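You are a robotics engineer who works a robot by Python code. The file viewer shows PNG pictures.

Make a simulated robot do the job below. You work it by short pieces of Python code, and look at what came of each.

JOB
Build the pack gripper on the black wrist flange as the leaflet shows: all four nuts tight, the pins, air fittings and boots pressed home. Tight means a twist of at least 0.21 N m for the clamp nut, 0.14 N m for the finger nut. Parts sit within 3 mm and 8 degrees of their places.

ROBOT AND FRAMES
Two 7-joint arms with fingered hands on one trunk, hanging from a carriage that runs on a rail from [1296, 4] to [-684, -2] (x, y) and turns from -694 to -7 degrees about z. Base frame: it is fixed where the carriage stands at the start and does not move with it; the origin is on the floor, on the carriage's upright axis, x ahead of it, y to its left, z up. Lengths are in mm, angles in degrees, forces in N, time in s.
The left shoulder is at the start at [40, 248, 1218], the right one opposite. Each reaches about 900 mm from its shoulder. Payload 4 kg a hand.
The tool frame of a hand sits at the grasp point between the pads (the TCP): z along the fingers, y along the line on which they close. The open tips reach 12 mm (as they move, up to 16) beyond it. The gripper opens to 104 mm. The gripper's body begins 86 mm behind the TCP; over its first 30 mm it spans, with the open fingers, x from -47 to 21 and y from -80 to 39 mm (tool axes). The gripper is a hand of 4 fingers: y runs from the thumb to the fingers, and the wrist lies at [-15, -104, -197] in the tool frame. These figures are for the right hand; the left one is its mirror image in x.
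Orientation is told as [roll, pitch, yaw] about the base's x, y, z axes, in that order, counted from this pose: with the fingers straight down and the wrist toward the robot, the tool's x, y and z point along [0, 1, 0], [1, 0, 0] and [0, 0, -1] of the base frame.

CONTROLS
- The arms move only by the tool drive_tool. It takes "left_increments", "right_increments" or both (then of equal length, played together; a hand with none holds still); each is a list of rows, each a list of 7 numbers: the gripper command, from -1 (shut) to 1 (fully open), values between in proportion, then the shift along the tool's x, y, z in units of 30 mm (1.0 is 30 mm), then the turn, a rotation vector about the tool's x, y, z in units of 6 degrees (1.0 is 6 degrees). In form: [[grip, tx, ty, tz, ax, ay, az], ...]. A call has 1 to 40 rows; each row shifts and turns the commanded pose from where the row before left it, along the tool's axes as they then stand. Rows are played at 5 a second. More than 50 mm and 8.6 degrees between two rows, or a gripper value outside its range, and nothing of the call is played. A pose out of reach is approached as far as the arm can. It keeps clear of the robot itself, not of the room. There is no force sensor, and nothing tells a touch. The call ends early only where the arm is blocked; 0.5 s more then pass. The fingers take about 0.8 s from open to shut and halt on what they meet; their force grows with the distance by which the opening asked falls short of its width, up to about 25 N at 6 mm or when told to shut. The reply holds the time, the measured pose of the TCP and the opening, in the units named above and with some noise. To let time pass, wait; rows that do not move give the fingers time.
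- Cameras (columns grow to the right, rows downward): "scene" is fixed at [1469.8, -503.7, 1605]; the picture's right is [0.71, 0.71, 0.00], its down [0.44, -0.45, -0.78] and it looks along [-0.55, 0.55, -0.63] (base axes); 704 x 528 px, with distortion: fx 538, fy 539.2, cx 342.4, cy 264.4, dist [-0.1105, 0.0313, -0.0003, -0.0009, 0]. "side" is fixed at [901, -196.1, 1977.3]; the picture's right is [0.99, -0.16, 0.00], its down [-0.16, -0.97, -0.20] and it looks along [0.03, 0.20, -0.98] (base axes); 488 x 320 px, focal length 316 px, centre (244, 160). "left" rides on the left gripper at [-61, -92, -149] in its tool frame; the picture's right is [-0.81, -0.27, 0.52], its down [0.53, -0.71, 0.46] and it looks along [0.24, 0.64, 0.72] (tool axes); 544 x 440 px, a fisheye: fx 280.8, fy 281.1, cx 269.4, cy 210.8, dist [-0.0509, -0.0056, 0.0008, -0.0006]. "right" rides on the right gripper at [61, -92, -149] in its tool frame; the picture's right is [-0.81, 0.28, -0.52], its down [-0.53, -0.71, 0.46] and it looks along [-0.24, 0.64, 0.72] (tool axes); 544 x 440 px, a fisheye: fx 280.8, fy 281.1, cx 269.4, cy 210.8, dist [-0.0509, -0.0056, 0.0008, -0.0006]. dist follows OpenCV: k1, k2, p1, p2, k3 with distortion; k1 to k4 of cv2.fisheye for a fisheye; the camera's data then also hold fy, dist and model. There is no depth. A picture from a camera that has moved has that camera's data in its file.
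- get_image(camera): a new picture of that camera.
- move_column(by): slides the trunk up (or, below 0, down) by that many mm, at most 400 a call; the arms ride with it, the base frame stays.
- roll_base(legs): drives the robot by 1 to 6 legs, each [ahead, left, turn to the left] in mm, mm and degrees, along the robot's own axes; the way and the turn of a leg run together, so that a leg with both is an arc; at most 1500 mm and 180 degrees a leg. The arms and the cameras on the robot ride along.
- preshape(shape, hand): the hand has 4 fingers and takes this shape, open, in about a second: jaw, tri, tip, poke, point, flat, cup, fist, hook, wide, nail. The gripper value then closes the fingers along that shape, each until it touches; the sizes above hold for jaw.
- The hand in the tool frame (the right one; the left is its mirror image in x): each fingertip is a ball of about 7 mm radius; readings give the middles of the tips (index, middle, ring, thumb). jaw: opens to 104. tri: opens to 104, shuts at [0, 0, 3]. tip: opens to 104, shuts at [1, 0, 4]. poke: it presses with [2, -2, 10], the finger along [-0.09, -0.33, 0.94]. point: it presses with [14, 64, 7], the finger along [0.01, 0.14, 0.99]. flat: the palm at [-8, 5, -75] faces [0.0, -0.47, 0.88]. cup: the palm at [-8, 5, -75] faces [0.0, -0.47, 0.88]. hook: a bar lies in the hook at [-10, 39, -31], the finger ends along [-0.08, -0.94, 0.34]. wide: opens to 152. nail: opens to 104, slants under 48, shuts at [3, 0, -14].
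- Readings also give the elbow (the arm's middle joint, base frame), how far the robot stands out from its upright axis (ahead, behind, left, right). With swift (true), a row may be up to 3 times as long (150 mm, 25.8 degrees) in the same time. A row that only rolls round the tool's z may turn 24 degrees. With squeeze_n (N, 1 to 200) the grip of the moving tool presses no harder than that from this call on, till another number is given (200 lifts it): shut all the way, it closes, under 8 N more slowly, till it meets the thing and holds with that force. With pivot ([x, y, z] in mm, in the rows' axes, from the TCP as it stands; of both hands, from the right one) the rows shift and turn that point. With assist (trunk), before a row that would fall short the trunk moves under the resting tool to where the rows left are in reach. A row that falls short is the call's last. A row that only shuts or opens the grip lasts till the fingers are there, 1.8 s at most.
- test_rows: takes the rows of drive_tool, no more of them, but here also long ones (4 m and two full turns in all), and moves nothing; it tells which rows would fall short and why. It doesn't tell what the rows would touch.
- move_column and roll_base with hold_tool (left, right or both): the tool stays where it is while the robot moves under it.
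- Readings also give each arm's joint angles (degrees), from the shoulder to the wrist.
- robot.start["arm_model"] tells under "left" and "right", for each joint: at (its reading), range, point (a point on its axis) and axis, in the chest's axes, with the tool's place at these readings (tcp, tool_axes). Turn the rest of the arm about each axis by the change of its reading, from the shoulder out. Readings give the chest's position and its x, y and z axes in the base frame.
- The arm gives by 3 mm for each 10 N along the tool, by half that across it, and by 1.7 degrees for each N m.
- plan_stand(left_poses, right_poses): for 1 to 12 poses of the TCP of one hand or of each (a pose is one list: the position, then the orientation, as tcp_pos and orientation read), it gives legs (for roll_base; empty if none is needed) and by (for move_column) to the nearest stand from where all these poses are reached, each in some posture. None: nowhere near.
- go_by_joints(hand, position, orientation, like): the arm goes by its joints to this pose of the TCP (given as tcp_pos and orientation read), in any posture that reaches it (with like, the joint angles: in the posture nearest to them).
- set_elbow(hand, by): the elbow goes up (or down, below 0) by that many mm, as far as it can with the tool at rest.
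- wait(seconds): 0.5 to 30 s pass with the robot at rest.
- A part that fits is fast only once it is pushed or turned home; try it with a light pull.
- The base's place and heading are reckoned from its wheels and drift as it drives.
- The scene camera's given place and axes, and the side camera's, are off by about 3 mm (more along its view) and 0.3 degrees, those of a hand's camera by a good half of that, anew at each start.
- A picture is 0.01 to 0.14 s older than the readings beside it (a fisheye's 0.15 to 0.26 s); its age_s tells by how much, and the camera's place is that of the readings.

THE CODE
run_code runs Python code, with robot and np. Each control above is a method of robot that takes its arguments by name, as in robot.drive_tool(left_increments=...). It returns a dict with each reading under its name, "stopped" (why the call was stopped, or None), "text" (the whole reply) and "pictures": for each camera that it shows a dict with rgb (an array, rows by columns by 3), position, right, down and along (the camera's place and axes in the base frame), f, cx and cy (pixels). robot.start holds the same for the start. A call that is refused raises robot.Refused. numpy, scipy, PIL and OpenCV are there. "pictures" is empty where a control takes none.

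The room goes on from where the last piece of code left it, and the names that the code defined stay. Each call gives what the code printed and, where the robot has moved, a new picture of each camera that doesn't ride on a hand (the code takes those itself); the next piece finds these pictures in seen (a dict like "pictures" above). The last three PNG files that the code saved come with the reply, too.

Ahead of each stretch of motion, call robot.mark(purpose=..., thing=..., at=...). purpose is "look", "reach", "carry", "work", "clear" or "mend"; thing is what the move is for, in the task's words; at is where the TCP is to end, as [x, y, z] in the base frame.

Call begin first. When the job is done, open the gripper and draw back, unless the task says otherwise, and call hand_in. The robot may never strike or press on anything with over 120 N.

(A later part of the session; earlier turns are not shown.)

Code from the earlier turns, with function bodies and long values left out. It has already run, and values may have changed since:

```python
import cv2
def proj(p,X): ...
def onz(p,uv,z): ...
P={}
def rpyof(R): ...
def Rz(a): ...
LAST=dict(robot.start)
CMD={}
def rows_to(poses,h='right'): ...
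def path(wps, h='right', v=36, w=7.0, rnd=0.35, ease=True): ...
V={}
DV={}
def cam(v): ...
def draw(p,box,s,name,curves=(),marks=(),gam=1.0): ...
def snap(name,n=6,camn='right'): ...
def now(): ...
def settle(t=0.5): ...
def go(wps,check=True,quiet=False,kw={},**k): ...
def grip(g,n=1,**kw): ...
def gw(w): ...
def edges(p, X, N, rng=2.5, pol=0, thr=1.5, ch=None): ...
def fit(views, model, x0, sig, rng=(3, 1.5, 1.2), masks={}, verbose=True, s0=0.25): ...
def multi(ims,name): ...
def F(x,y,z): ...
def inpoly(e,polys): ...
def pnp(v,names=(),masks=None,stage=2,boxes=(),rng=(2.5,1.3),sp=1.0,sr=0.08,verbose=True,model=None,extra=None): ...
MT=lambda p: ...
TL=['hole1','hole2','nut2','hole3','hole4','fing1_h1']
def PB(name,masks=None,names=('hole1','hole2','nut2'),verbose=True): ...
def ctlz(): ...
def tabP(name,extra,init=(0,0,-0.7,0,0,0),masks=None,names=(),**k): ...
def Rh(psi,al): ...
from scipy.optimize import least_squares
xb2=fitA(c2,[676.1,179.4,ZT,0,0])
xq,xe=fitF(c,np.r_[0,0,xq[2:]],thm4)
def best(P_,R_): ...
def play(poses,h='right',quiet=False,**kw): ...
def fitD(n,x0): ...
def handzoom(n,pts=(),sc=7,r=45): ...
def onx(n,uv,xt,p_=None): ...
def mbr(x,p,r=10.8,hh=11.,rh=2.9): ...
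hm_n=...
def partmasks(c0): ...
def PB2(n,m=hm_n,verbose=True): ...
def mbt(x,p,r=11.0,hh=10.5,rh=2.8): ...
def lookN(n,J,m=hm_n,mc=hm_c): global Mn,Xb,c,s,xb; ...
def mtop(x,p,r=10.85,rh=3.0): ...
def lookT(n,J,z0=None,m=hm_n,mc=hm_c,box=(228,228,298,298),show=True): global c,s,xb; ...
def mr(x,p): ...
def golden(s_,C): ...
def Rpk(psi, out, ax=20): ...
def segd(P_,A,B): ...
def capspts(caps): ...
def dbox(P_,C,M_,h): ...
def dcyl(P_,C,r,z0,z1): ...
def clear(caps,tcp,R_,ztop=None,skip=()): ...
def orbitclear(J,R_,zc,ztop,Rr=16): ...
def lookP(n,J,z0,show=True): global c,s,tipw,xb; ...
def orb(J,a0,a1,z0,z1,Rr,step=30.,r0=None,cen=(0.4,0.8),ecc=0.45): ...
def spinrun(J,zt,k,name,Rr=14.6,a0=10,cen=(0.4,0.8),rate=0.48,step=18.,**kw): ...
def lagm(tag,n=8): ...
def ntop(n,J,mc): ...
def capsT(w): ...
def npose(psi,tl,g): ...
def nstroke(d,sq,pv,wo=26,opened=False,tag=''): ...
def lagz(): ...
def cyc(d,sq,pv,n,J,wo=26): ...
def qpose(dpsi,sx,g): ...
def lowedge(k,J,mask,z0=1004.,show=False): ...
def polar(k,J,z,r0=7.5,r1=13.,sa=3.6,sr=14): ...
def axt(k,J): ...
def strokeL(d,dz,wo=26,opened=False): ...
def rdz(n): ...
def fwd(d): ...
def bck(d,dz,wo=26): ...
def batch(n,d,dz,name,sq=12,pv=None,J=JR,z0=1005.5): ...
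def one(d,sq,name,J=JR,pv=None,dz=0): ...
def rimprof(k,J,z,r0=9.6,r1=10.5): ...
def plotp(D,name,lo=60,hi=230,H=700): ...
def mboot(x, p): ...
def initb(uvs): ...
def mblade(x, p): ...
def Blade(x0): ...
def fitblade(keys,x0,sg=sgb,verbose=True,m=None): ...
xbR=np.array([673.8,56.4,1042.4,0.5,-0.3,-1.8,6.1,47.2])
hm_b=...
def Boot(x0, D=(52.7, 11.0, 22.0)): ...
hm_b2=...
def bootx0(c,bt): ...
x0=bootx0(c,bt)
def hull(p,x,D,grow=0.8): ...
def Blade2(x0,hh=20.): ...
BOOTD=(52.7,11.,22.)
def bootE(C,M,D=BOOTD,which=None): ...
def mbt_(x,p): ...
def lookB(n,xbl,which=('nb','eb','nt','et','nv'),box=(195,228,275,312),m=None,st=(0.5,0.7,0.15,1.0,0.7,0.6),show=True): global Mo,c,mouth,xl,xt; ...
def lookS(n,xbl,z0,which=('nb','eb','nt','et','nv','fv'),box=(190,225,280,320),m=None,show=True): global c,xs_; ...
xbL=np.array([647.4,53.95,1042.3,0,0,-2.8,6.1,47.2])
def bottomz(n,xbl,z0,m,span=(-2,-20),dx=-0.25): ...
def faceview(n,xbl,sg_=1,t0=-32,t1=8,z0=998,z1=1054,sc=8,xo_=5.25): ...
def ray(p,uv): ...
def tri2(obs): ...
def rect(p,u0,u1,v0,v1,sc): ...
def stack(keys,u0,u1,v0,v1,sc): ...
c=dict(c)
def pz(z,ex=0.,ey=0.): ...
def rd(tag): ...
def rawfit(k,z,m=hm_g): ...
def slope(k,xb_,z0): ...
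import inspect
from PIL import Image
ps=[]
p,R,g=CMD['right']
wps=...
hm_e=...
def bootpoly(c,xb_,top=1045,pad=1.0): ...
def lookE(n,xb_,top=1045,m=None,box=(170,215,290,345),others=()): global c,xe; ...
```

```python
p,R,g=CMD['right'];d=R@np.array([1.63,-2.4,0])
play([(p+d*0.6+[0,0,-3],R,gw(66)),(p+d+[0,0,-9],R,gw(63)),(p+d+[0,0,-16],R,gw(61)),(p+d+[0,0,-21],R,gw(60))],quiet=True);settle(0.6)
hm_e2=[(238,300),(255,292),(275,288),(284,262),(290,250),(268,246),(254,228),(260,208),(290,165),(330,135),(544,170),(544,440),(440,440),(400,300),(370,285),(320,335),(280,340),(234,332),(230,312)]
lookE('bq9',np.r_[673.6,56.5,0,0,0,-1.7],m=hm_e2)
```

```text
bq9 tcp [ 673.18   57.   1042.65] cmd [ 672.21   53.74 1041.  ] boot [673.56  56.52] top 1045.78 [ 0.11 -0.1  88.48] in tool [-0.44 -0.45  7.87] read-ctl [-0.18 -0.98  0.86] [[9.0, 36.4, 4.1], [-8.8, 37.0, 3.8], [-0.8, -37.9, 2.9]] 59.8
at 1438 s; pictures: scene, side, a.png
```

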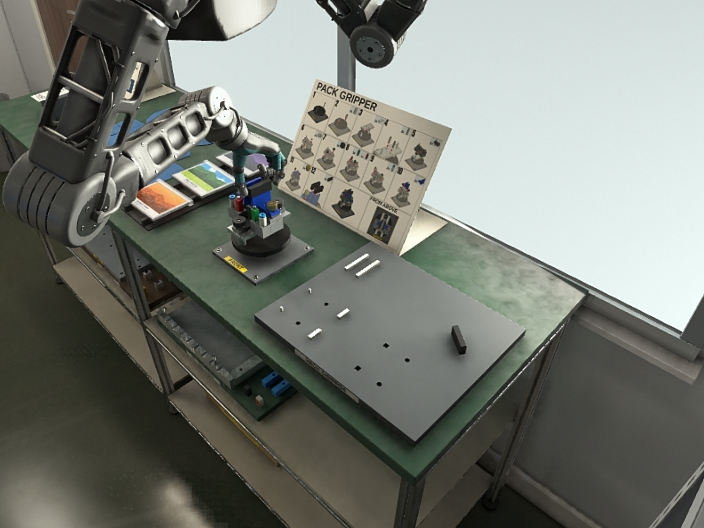

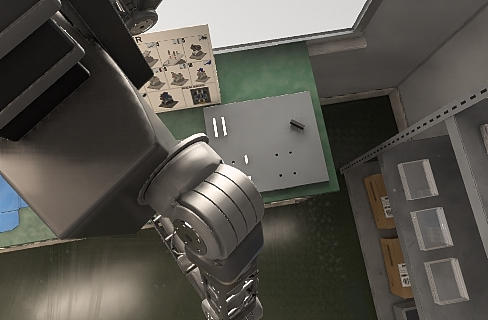

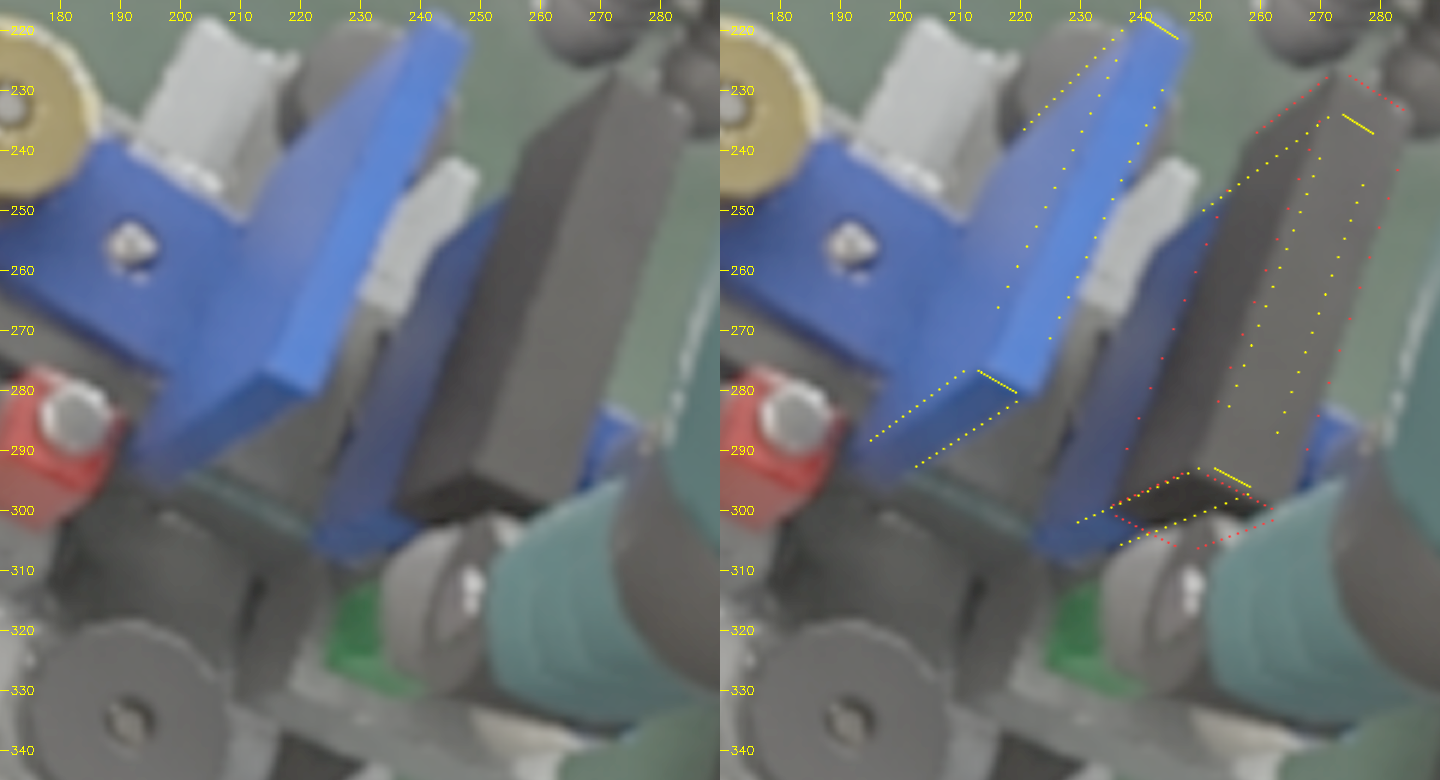

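```python
robot.mark(purpose='work',thing='black boot (light pull)',at=[673.3,56.8,1046])
grip(gw(48),1,squeeze_n=1.5);settle(0.6)
lookE('br0',np.r_[673.6,56.5,0,0,0,-1.7],m=hm_e2)
```

```text
br0 tcp [ 673.08   57.25 1042.5 ] cmd [ 672.21   53.74 1041.  ] boot [673.6   56.61] top 1045.45 [ 0.06 -0.18 88.47] in tool [-0.57 -0.6   8.04] read-ctl [-0.46 -0.56  0.51] [[7.6, 32.2, 4.6], [-9.0, 33.4, 4.6], [-0.3, -33.2, 3.0]] 51.9
at 1439 s; pictures: scene, side, a.png
```

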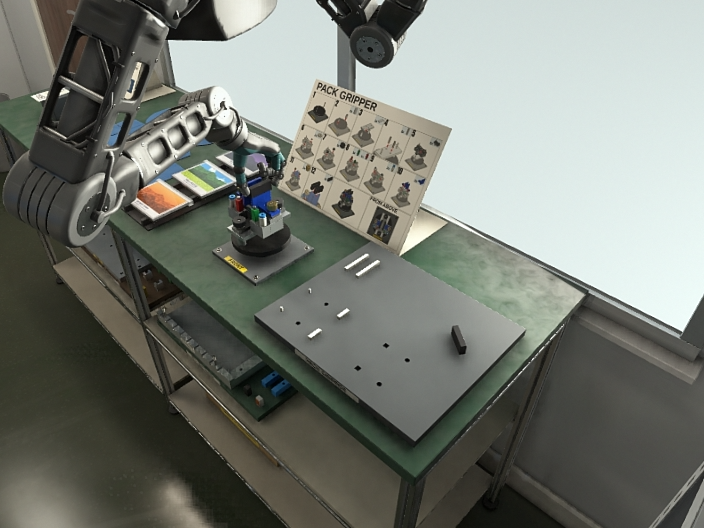

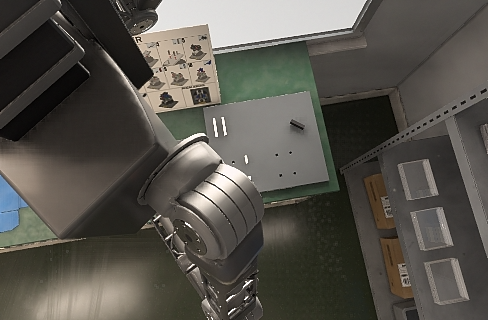

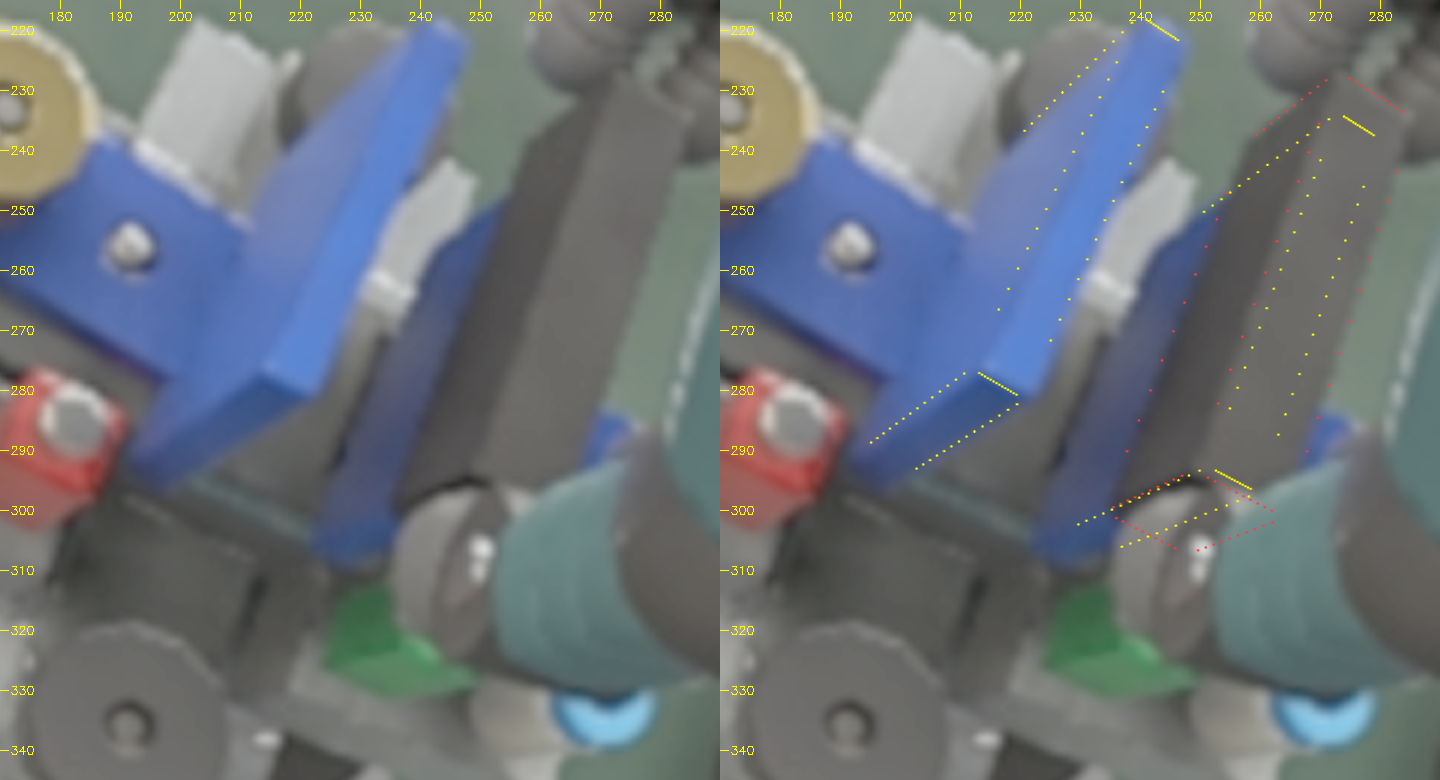

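```python
p,R,g=CMD['right']
play([(p+[0,0,2],R,g),(p+[0,0,4],R,g)],quiet=True);settle(0.6)
hm_e3=[(238,294),(255,290),(275,284),(284,262),(290,250),(268,246),(254,228),(260,208),(290,165),(330,135),(544,170),(544,440),(440,440),(400,300),(370,285),(320,335),(280,340),(234,332),(232,305)]
lookE('br1',np.r_[673.6,56.5,0,0,0,-1.7],top=1047,m=hm_e3)
```

```text
br1 tcp [ 673.12   57.64 1046.19] cmd [ 672.21   53.74 1045.  ] boot [673.4   56.59] top 1045.91 [ 0.02 -0.16 88.61] in tool [-0.36 -1.   11.28] read-ctl [ 0.14  1.22 -0.29] [[7.6, 32.2, 4.6], [-9.0, 33.4, 4.6], [-0.3, -33.2, 3.0]] 51.4
at 1441 s; pictures: scene, side, a.png
```

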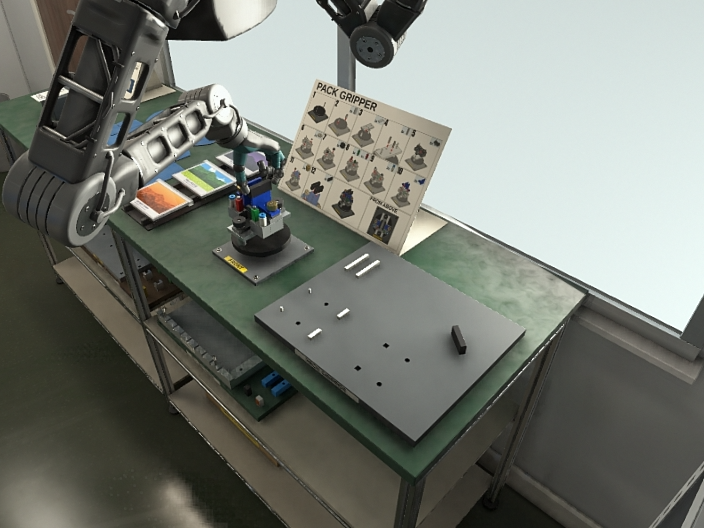

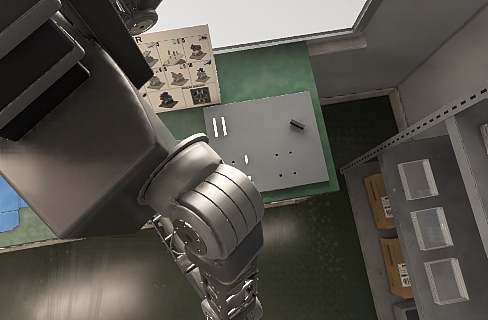

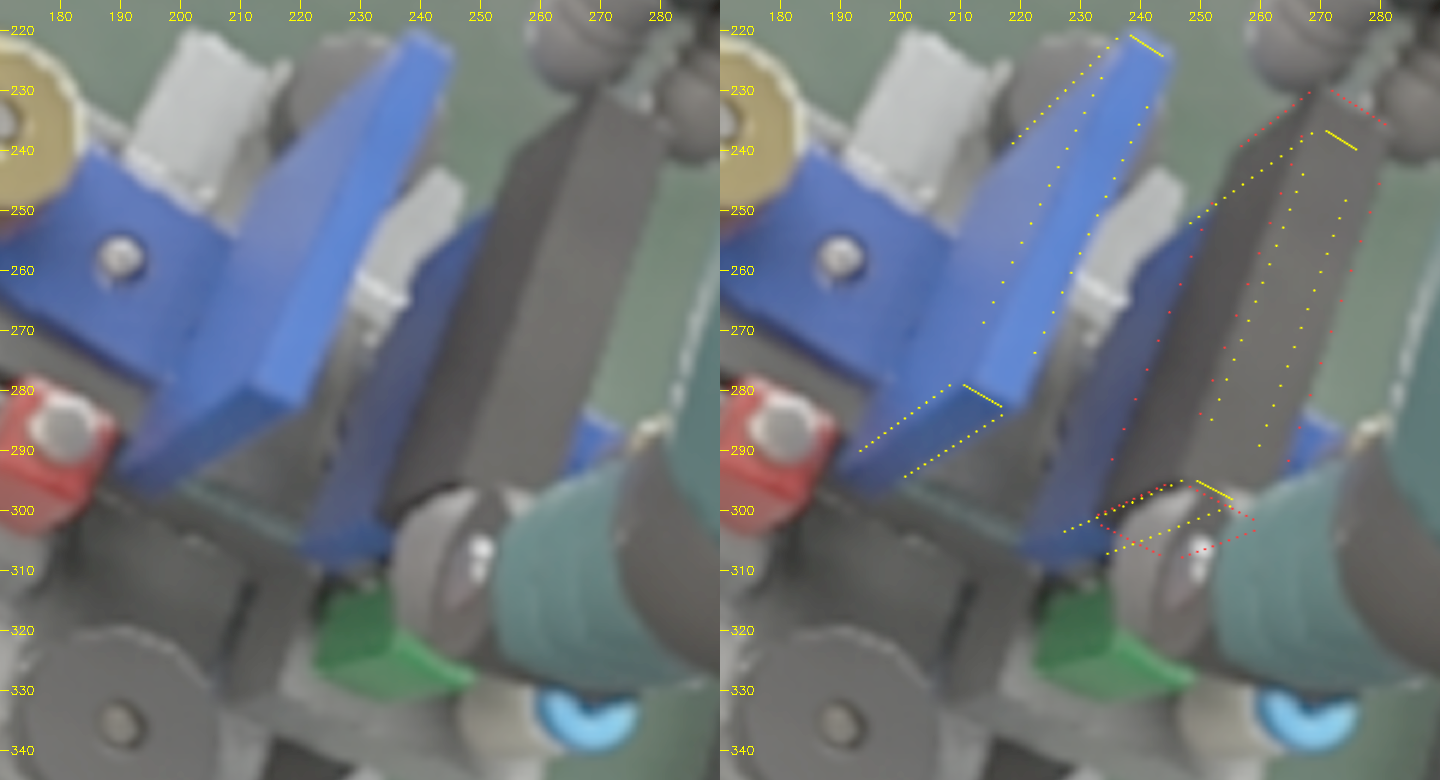

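```python
grip(gw(45),1,squeeze_n=3);settle(0.5)
lookE('br2',np.r_[673.6,56.5,0,0,0,-1.7],top=1045.5,m=hm_e3)
p,R,g=CMD['right']
play([(p+[0,0,2.5],R,g)],quiet=True);settle(0.6)
lookE('br3',np.r_[673.6,56.5,0,0,0,-1.7],top=1046.5,m=hm_e3)
```

```text
br2 tcp [ 673.06   57.72 1046.1 ] cmd [ 672.21   53.74 1045.  ] boot [673.31  56.69] top 1045.74 [ 0.09 -0.26 88.68] in tool [-0.32 -0.98 11.37] read-ctl [ 0.37  1.25 -0.25] [[9.1, 32.2, 4.2], [-9.5, 32.3, 4.0], [0.1, -32.1, 2.8]] 49.6
br3 tcp [ 672.93   57.48 1048.23] cmd [ 672.21   53.74 1047.5 ] boot [673.2   56.59] top 1045.62 [ 0.   -0.18 88.61] in tool [-0.33 -0.83 13.62] read-ctl [ 0.28 -0.8  -0.79] [[9.1, 32.2, 4.2], [-9.5, 32.3, 4.0], [0.1, -32.1, 2.8]] 49.5
at 1443 s; pictures: scene, side, a.png
```

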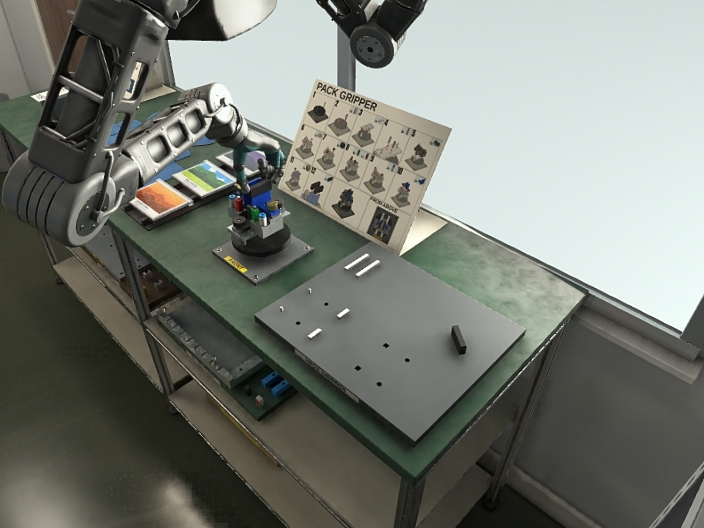

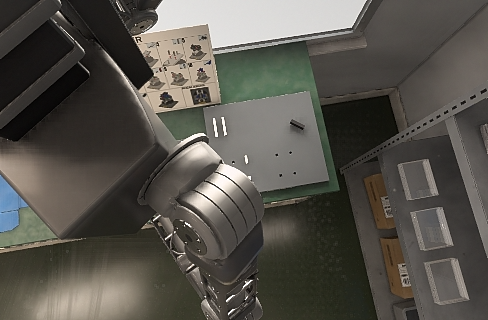

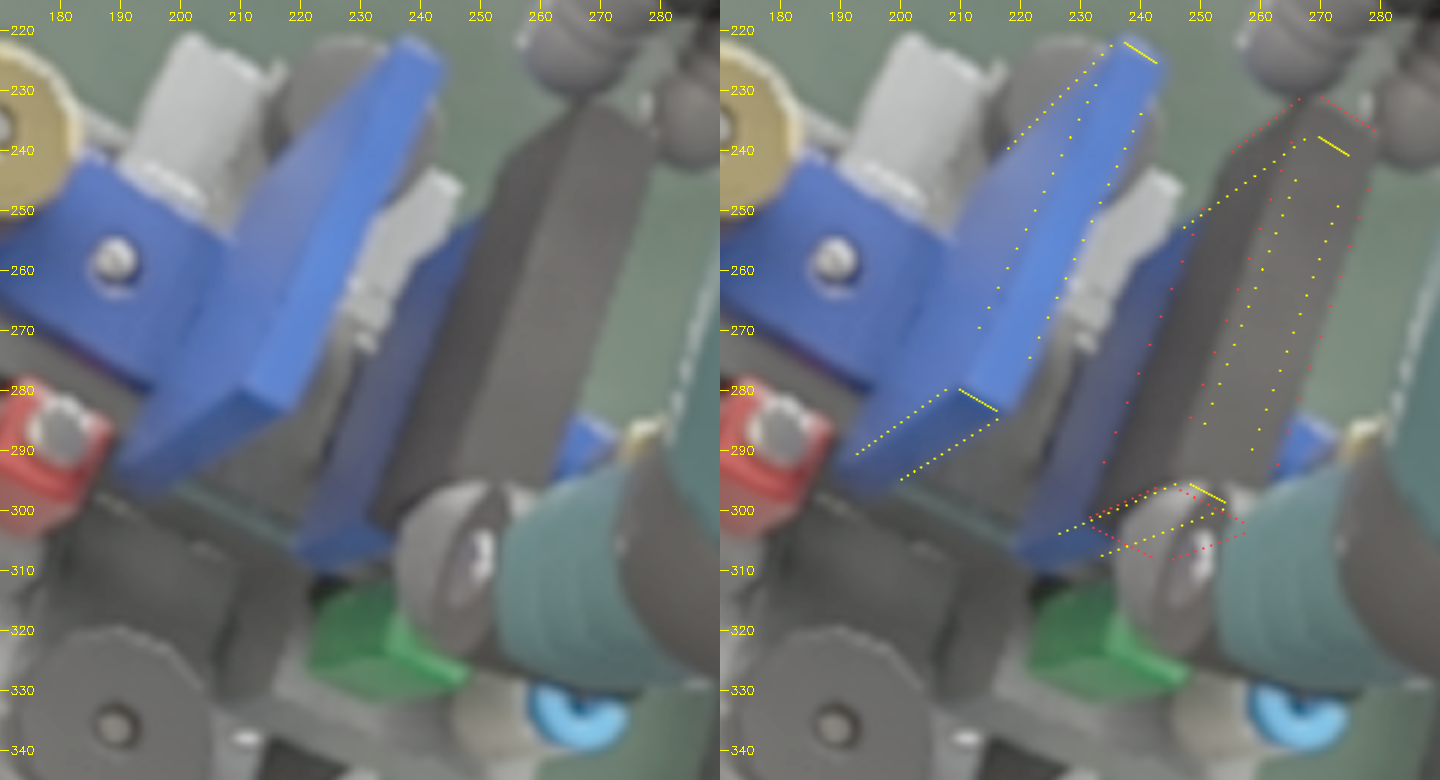

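```python
print(TL,MT)
ks=list(V.keys());i=ks.index('c14')
for k in ks[i-32:i+1]:
    try: cc=cam(k);print(k,np.round(cc['tcp'],1),np.round(rpyof(cc['R']),1),np.round(V[k]['cmd'][0],1),np.round(DV.get(k,np.zeros(6)),2),np.array(V[k]['tips'])[[0,3],1])
    except Exception as e: print(k,e)
p,R,g=CMD['right'];R2=Rh(52.7,0)
wps=[(p+[0,0,8],R,gw(60)),(p+[6,1,28],R,gw(60)),(np.array([780,70,1075.]),Rz(-8)@R,gw(45)),(np.array([1100,117,985.]),Rz(4)@R2,gw(26)),(np.array([1148.4,123.6,945.]),R2,gw(26)),(np.array([1148.4,123.6,926.]),R2,gw(26))]
ps=path(wps);print(len(ps),robot.test_rows(right_increments=rows_to(ps))['text'][:300]);print(best(np.array([1148.4,123.6,897.]),R2))
```

```text
['hole1', 'hole2', 'hole3', 'hole4'] <function <lambda> at 0x7fad0587c400>
a60 [ 610.1   55.9 1013.2] [-3.9  0.4 92. ] [ 608.9   52.8 1013.7] [-0.44 -0.11 -2.34  0.04  0.02 -0.02] [ 19.9 -20.5]
b0 [ 711.3   57.2 1029.2] [  4.3  -2.6 120.7] [ 710.6   54.5 1030.5] [-0.44  0.53 -1.68 -0.02  0.14  0.07] [ 19.4 -22.3]
b9 [ 712.1   56.2 1013.7] [  4.5  -2.7 120.9] [ 711.4   54.2 1012.7] [-1.72  0.15 -0.63 -0.01  0.15  0.05] [ 20.4 -21.2]
b10t [ 711.7   54.8 1015.2] [ 3.4  3.5 46.5] [ 710.8   54.1 1012.7] [-0.06 -1.69  1.14 -0.1   0.02  0.14] [ 14.1 -12.9]
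b10 [ 711.3   55.8 1013.5] [  4.6  -2.3 120.5] [ 711.4   54.2 1012.7] [-1.14  0.23  0.01 -0.03  0.17 -0.01] [ 19.6 -20.9]
b11t [ 710.6   57.5 1014.3] [ 3.5  3.5 46. ] [ 710.8   54.1 1012.7] [0. 0. 0. 0. 0. 0.] [ 10. -14.]
b11 [ 711.6   57.  1013.8] [  4.6  -2.4 120.7] [ 711.4   54.2 1012.7] [-1.62  0.   -1.38  0.    0.15 -0.03] [ 19.7 -22.2]
b12t [ 716.9   51.7 1012.8] [ 3.3  3.4 45.8] [ 710.8   54.1 1012.7] [ 2.11 -1.96 -0.49 -0.05  0.04  0.1 ] [13.8 -8.8]
b12 [ 712.    56.8 1013.7] [  4.3  -2.3 120.6] [ 711.4   54.2 1012.7] [-1.06 -1.08 -1.78 -0.04  0.18  0.05] [ 20.4 -20.7]
b13 [ 711.2   56.5 1013.2] [  4.7  -2.2 114.8] [ 710.5   53.8 1012.7] [-1.65 -0.71  0.08  0.    0.12  0.06] [ 13.1 -13.6]
b14 [ 710.1   56.5 1013.9] [ 5.2 -0.1 92.9] [ 710.3   54.  1012.8] [-0.28  0.51  0.43 -0.04  0.13  0.11] [ 11.2 -12.6]
b15 [ 711.3   56.  1013.3] [  4.5  -2.4 120.6] [ 710.6   53.7 1012.7] [-0.45  1.13 -1.34 -0.02  0.12  0.04] [ 19.6 -21. ]
b16 [ 709.    55.9 1014.1] [ 5.5  0.4 87.3] [ 710.2   54.1 1012.8] [ 0.82  0.08 -1.71 -0.08  0.06  0.16] [ 11.2 -13. ]
b17 [ 710.6   56.1 1013.5] [  4.5  -2.7 120.7] [ 710.6   53.7 1012.7] [-1.38  0.89 -0.86 -0.02  0.15  0.08] [ 19.5 -20. ]
b18 [ 612.    55.7 1028. ] [ -3.    2.6 125.8] [ 610.9   53.5 1026.8] [-0.17  0.94 -0.26 -0.    0.13 -0.04] [ 19.5 -19.5]
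b19 [ 609.5   55.6 1013.6] [ -3.    2.6 125.8] [ 609.4   53.2 1012.6] [-0.83 -0.75 -0.17  0.    0.12 -0.  ] [ 19.5 -19.5]
b20 [ 606.5   57.3 1016.7] [-4.1  0.4 92. ] [ 609.1   53.1 1012.6] [-4.55  2.65  3.08 -0.06  0.03  0.14] [ 12.3 -13. ]
b21 [ 610.2   56.4 1013.5] [-3.9  0.3 91.9] [ 609.1   53.1 1012.6] [ 0.15  1.84 -0.79  0.02  0.05 -0.02] [ 19.6 -20.4]
c0 [1050.6  -69.8  927.7] [  0.    0.1 159.4] [1050.   -69.5  926. ] [-0.12 -2.05 -1.61  0.01  0.02 -0.02] [ 19.6 -20.8]
c1 [1048.4  -68.6  897.8] [  0.1   0.1 159.4] [1048.5  -68.1  895.5] [-0.93 -0.28 -0.49  0.04  0.08 -0.08] [ 16.2 -17.7]
c2 [1048.8  -68.   920.9] [  0.1   0.1 159.4] [1048.5  -68.1  919.5] [-1.57 -0.29 -2.53  0.06  0.05 -0.06] [ 10.2 -11.9]
c3 [ 644.4   53.5 1070.4] [  0.1  -0.1 176.9] [ 645.1   52.2 1069.5] [-1.68 -0.89 -0.93  0.01  0.03  0.02] [  9.7 -11.9]
c4 [ 645.5   53.9 1065.3] [ -0.1   0.3 176.1] [ 646.1   52.6 1064.3] [-0.76 -1.3  -1.79  0.04  0.05  0.01] [ 10.2 -11.9]
c5 [ 644.8   53.9 1063.1] [ -0.1   0.5 176.1] [ 645.6   52.4 1062. ] [-3.03 -1.35 -1.47 -0.03  0.01  0.05] [ 10.2 -11.9]
c6 [ 644.5   53.4 1059. ] [ -0.1   0.3 176.1] [ 645.5   52.1 1058. ] [-1.7  -2.14 -1.95 -0.01  0.04  0.04] [  7.2 -11.3]
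c7 [ 644.6   54.  1052.6] [ -0.1   0.4 176.1] [ 645.8   52.3 1052. ] [-1.05 -1.54 -1.51  0.    0.07  0.06] [  7.2 -11.3]
c8 [ 644.4   53.3 1047.2] [ -0.1   0.4 176.1] [ 646.    52.1 1046. ] [-1.28 -1.5  -0.77  0.03  0.03  0.02] [  7.2 -10.6]
c9 [ 644.9   53.8 1043.9] [ -0.1   0.3 176.1] [ 646.1   52.1 1042. ] [-3.02 -0.8  -2.36  0.03  0.06  0.  ] [  9.  -12.1]
c10 [ 646.4   53.7 1061.3] [ -0.1   0.4 176.1] [ 647.1   52.5 1060.5] [-1.53 -1.35 -1.15 -0.    0.09  0.04] [ 1.6 -3.3]
c11 [ 644.7   53.  1054.8] [  0.2   0.3 176.2] [ 647.1   52.5 1050.5] [-3.38 -0.9  -1.45  0.03  0.04  0.03] [ 0.7 -2.7]
c12 [ 643.3   52.4 1054.1] [  0.1  -0.  176.2] [ 647.1   52.5 1045. ] [-3.24 -0.21 -2.62  0.04  0.05 -0.01] [ 0.1 -5.3]
c13 [ 645.1   53.4 1043.8] [ -0.2   0.4 176. ] [ 646.6   52.5 1042.2] [-0.92 -0.81 -0.98 -0.02  0.05  0.04] [ 16.4 -15.5]
c14 [ 646.4   53.3 1043.2] [ -0.1   0.3 176.1] [ 646.6   52.5 1042.2] [-2.05 -1.88 -0.68  0.02  0.1   0.02] [ 11.8 -11.1]
17 every row is in reach
right fingertips at the last pose, as now bent (base frame): [[1162.0, 155.0, 925.0], [1177.0, 144.0, 925.0], [1166.0, 104.0, 989.0], [1131.0, 98.0, 926.0]]
[  25.5    40.87  -77.01   84.26   -0.59  -33.33   68.2   160.28 -437.91 -236.19   63.87    0.  ]
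at 1443 s; pictures: scene, side
```

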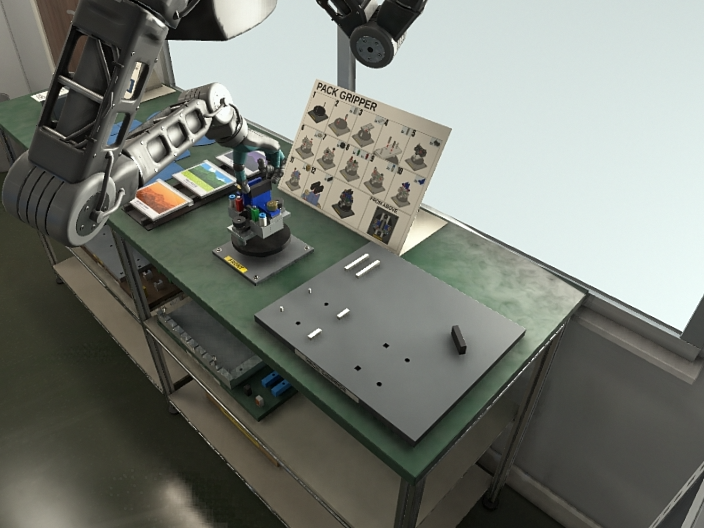

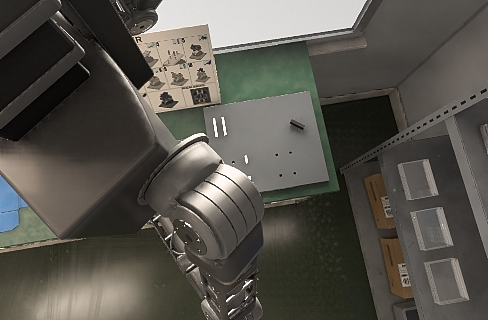

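```python
robot.mark(purpose='clear',thing='black boot',at=[678,55,1075])
p,R,g=CMD['right']
play([(p,R,gw(60)),(p+[0,0,3],R,gw(62))],quiet=True,squeeze_n=200)
robot.mark(purpose='reach',thing='second black boot',at=[1148.4,123.6,897.5])
wps=[(p+[2,0,26],R,gw(62)),(np.array([780,70,1078.]),Rz(-8)@R,gw(48)),(np.array([1100,117,985.]),Rz(4)@R2,gw(26)),(np.array([1148.4,123.0,945.]),R2,gw(26)),(np.array([1148.4,123.0,926.]),R2,gw(26))]
go(wps);settle(0.8);snap('bs0',12)
Image.fromarray(cam('bs0')['rgb'].astype(np.uint8)).resize((1088,880),Image.BICUBIC).save('b.png')
```

```text
t 1448.2 tcp [1150.11  124.48  930.09] rpy [-0.08 -0.   52.56] err [1.71 1.48 4.09] [-0.04 -0.06 -0.14] w 23.9 q [3.8, 34.5, -43.4, 91.7, 6.9, -39.0, 35.7] Lelb [711.5, 366.3, 1286.1] chest z 1540.7
  tips [[9.1, 20.0, 3.7], [-8.5, 20.4, 3.8], [-25.5, -6.9, -54.9], [0.6, -21.0, 3.0]]
at 1449 s; pictures: scene, side, b.png
```

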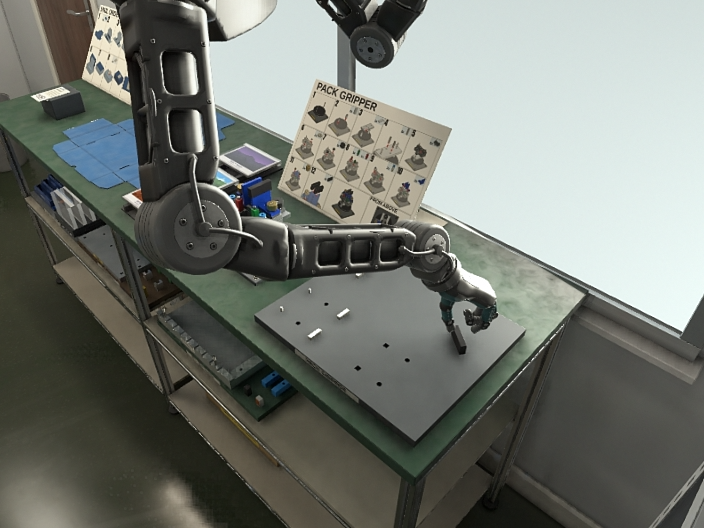

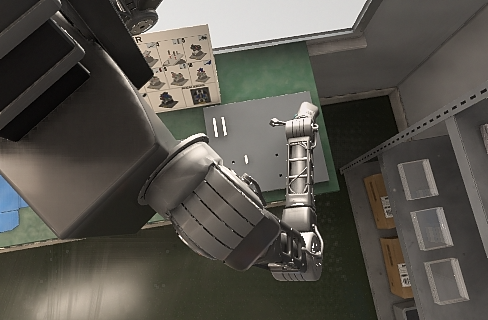

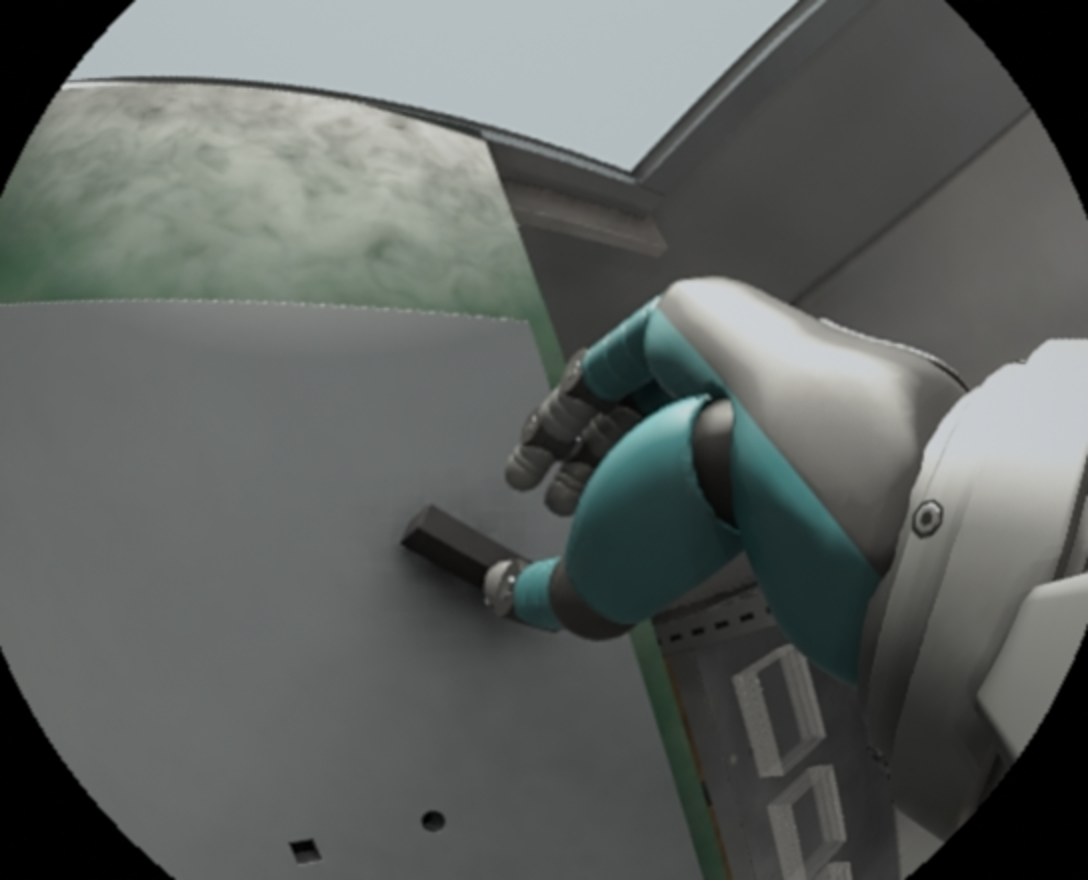

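```python
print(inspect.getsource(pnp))
c=tabP('bs0',MT,masks=[hm_b],names=[n for n in TL if 0<proj(cam('bs0'),np.array([F[n][:3]]))[0][1]<435] if isinstance(F,dict) and 'hole1' in F else ())
print(DV['bs0'],c['tcp'])
x0=np.array([1148.4,123.6,889.4,0,0,-37.3])
xb2=fit([c],Boot(x0),x0,[3,3,0.3,0.3,0.3,3],rng=(4,2,1.2),masks={0:[hm_b]})
print('in tool',c['R'].T@(xb2[:3]-c['tcp']),rpyof(c['R']))
box=(190,240,290,325)
multi([draw(c,box,7,'a.png',[],gam=0.5),draw(c,box,7,'a.png',[q[0] for q in Boot(x0)(xb2,c)],gam=0.5)],'a.png')
draw(c,(0,100,400,440),3,'b.png',[q[0] for q in MT(c)],gam=0.7)
```

```text
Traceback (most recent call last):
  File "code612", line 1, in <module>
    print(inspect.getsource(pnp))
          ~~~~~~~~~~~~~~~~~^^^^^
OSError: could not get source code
at 1449 s; pictures: none, as the robot has not moved
```

```python
print(type(F),{n:F[n] for n in TL} if isinstance(F,dict) else None)
c=tabP('bs0',MT,masks=[hm_b],names=())
print(DV['bs0'],c['tcp'])
x0=np.array([1148.4,123.6,889.4,0,0,-37.3])
xb2=fit([c],Boot(x0),x0,[3,3,0.3,0.3,0.3,3],rng=(4,2,1.2),masks={0:[hm_b]})
print('in tool',c['R'].T@(xb2[:3]-c['tcp']),rpyof(c['R']))
box=(190,240,290,325)
multi([draw(c,box,7,'a.png',[],gam=0.5),draw(c,box,7,'a.png',[q[0] for q in Boot(x0)(xb2,c)],gam=0.5)],'a.png')
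draw(c,(0,100,400,440),3,'b.png',[q[0] for q in MT(c)],gam=0.7)
```

```text
<class 'function'> None
bs0 dv [ 1.92  0.2   1.15  0.04  0.03 -0.08] sd [1.15 1.06 1.29] edges 60 0.1 pts {} tcp [1150.98  123.85  929.34] rpy [-0.16  0.13 52.45]
[ 1.92  0.2   1.15  0.04  0.03 -0.08] [1150.98  123.85  929.34]
fit [1147.89  123.5   889.37    0.13    0.02  -37.89] sd [0.17 0.14 0.3  0.27 0.27 0.48] n [9, 5, 8, 0, 10, 9, 0, 8, 10] med|r| [0.22, 0.07, 0.1, None, 0.94, 0.12, None, 0.09, 0.09]
in tool [ 2.35 -2.07 39.97] [-0.16  0.13 52.45]
at 1449 s; pictures: a.png, b.png
```

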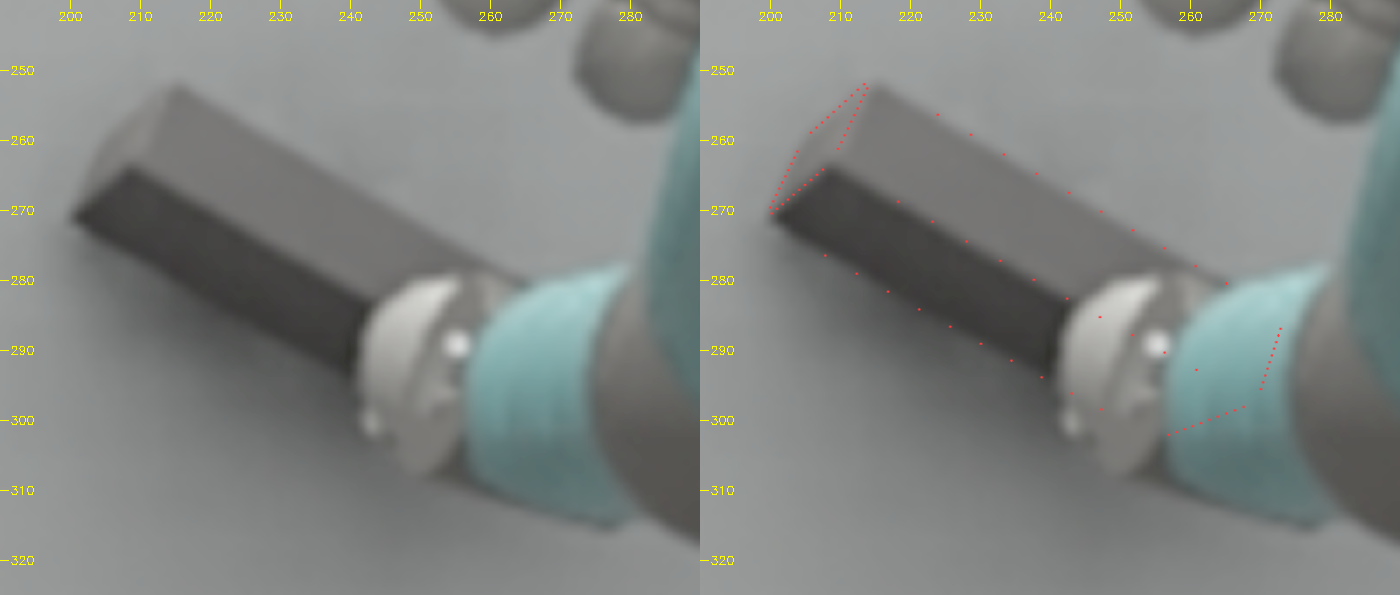

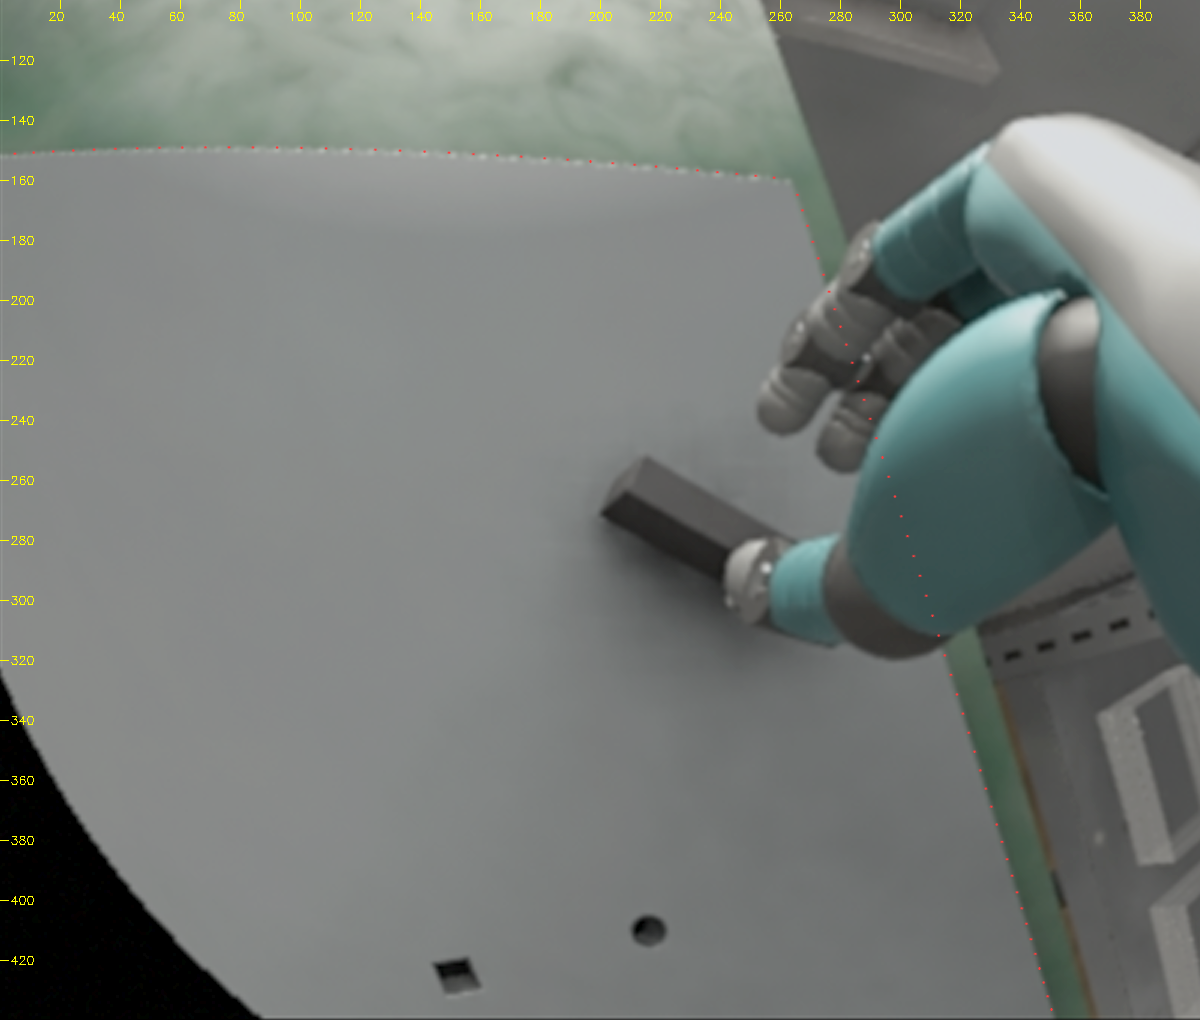

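```python
for nm in TL:
    try:
        cc=tabP('bs0',MT,masks=[hm_b],names=[nm])
    except Exception as e: print(nm,'ERR',e)
try:
    c=tabP('bs0',MT,masks=[hm_b],names=TL)
    xb2=fit([c],Boot(x0),x0,[3,3,0.3,0.3,0.3,3],rng=(4,2,1.2),masks={0:[hm_b]})
    print('in tool',c['R'].T@(xb2[:3]-c['tcp']),rpyof(c['R']))
except Exception as e: print(e)
```

```text
bs0 dv [ 1.92  0.2   1.15  0.04  0.03 -0.08] sd [1.15 1.06 1.29] edges 60 0.1 pts {} tcp [1150.98  123.85  929.34] rpy [-0.16  0.13 52.45]
bs0 dv [ 1.92  0.2   1.15  0.04  0.03 -0.08] sd [1.15 1.06 1.29] edges 60 0.1 pts {} tcp [1150.98  123.85  929.34] rpy [-0.16  0.13 52.45]
hole3 ERR rect() takes 6 positional arguments but 7 were given
hole4 ERR rect() takes 6 positional arguments but 7 were given
rect() takes 6 positional arguments but 7 were given
at 1449 s; pictures: none, as the robot has not moved
```

```python
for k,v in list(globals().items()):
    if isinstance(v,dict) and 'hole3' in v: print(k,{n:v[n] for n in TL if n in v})
c=cam('bs0')
multi([draw(c,(200,398,232,422),16,'a.png',[],gam=0.7),draw(c,(136,412,168,436),16,'a.png',[],gam=0.7)],'a.png')
print(onz(c,np.array([[216.3,410.0],[152.5,425.2]]),878.4))
```

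```text
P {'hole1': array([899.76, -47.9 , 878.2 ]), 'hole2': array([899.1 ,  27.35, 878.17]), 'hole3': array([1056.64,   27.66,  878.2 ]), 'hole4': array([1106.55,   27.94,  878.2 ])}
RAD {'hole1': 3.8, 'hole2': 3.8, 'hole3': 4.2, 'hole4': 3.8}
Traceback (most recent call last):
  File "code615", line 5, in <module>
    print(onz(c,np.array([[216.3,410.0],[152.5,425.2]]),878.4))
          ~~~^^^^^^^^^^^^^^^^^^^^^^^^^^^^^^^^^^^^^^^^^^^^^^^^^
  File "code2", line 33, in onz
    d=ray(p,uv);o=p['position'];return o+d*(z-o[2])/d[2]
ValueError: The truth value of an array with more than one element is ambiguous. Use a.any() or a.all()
at 1449 s; pictures: a.png
```

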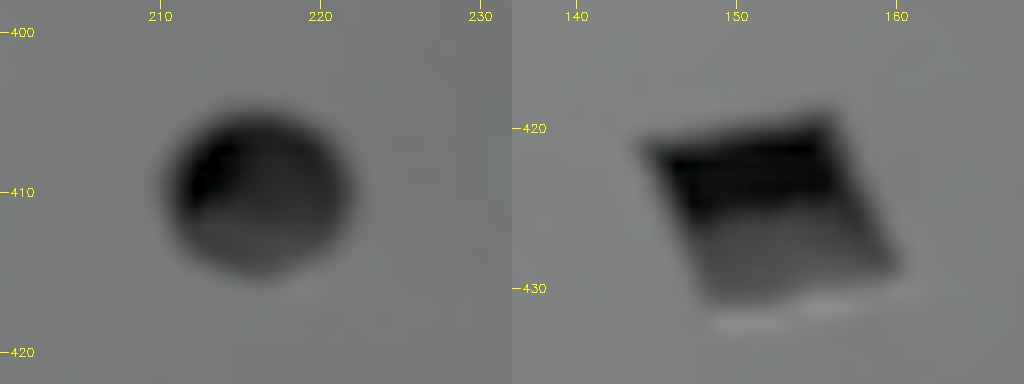

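```python
def trayfix(n,pts):
    c=tabP(n,MT,masks=[hm_b],names=(),verbose=False);X=np.concatenate([q[0] for q in MT(c)]);N=None
    Es=[]
    for X_,N_,o in MT(c):
        e,nn,ok=edges(c,X_,N_,1.3,**o);ok&=~inpoly(e,[hm_b]);Es.append((X_[ok],e[ok],nn[ok]))
    d0=DV[n].copy()
    def f(d):
        DV[n]=d;cc=cam(n);r=[((proj(cc,X_)-e)*nn).sum(1)/0.6 for X_,e,nn in Es if len(X_)]
        r+=[(proj(cc,np.array([P[k]]))[0]-uv)/0.2 for k,uv in pts.items()]
        r+=[d[:3]/3,(d[3:]-[0.03,0.06,-0.04])/0.05];return np.concatenate(r)
    s=least_squares(f,d0);DV[n]=s.x;c=cam(n);print(n,'dv',s.x,'sd',np.sqrt(np.diag(np.linalg.inv(s.jac.T@s.jac)))[:3],'tcp',c['tcp'],{k:proj(c,np.array([P[k]]))[0]-uv for k,uv in pts.items()});return c
c=trayfix('bs0',{'hole4':np.array([216.1,410.05]),'hole3':np.array([152.2,424.9])})
xb2=fit([c],Boot(x0),x0,[3,3,0.3,0.3,0.3,3],rng=(4,2,1.2),masks={0:[hm_b]})
print('in tool',c['R'].T@(xb2[:3]-c['tcp']),rpyof(c['R']))
```

```text
bs0 dv [ 2.55  0.9   0.34  0.03  0.05 -0.07] sd [0.14 0.13 0.14] tcp [1151.61  124.55  928.53] {'hole4': array([-0.21, -0.17]), 'hole3': array([0.02, 0.13])}
fit [1148.17  123.96  889.37    0.15    0.02  -37.98] sd [0.17 0.14 0.3  0.27 0.28 0.5 ] n [9, 5, 8, 0, 10, 8, 0, 9, 10] med|r| [0.26, 0.09, 0.18, None, 0.93, 0.1, None, 0.1, 0.09]
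in tool [ 2.47 -2.47 39.16] [-0.15  0.14 52.47]
at 1449 s; pictures: none, as the robot has not moved
```

```python
p,R,g=CMD['right'];d=R@np.array([2.47,-1.6,0]);Rn=Rz(-0.4)@R
play([(p+d*0.6+[0,0,-5],Rn,gw(25)),(p+d+[0,0,-14],Rn,gw(23)),(p+d+[0,0,-24],Rn,gw(20)),(p+d+[0,0,-30.5],Rn,gw(19))],quiet=True);settle(0.7)
snap('bs1',12);c=tabP('bs1',MT,masks=[hm_b2],names=())
xx=fit([c],Boot(x0),xb2,[3,3,0.3,0.3,0.3,3],rng=(4,2,1.2),masks={0:[hm_b2]})
print('in tool',c['R'].T@(xx[:3]-c['tcp']),rpyof(c['R']),CMD['right'][0],np.array(LAST['right_fingertips'])[[0,1,3]])
box=(200,225,300,320)
multi([draw(c,box,7,'a.png',[],gam=0.5),draw(c,box,7,'a.png',[q[0] for q in Boot(x0)(xx,c)],gam=0.5)],'a.png')
u=proj(c,np.array([P['hole4'],P['hole3']]));print(u)
multi([draw(c,(int(a)-16,int(b)-12,int(a)+16,int(b)+12),16,'b.png',[],gam=0.7) for a,b in u if b<428],'b.png')
```

```text
bs1 dv [ 1.12 -0.35  0.16  0.03  0.05 -0.09] sd [1.23 1.11 1.15] edges 60 0.1 pts {} tcp [1147.79  123.4   898.5 ] rpy [-0.17  0.07 51.89]
fit [1147.74  123.19  889.39    0.2     0.15  -38.17] sd [0.2  0.18 0.3  0.27 0.28 0.61] n [1, 6, 5, 0, 10, 10, 0, 8, 10] med|r| [0.5, 0.12, 0.12, None, 0.87, 0.16, None, 0.07, 0.05]
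in tool [-0.07 -0.19  9.12] [-0.17  0.07 51.89] [1145.47  123.22  895.5 ] [[  8.7  15.6   4.1]
 [ -8.5  16.9   3.6]
 [  0.  -17.5   2.6]]
[[239.2  414.65]
 [167.11 435.67]]
at 1451 s; pictures: scene, side, a.png, b.png
```

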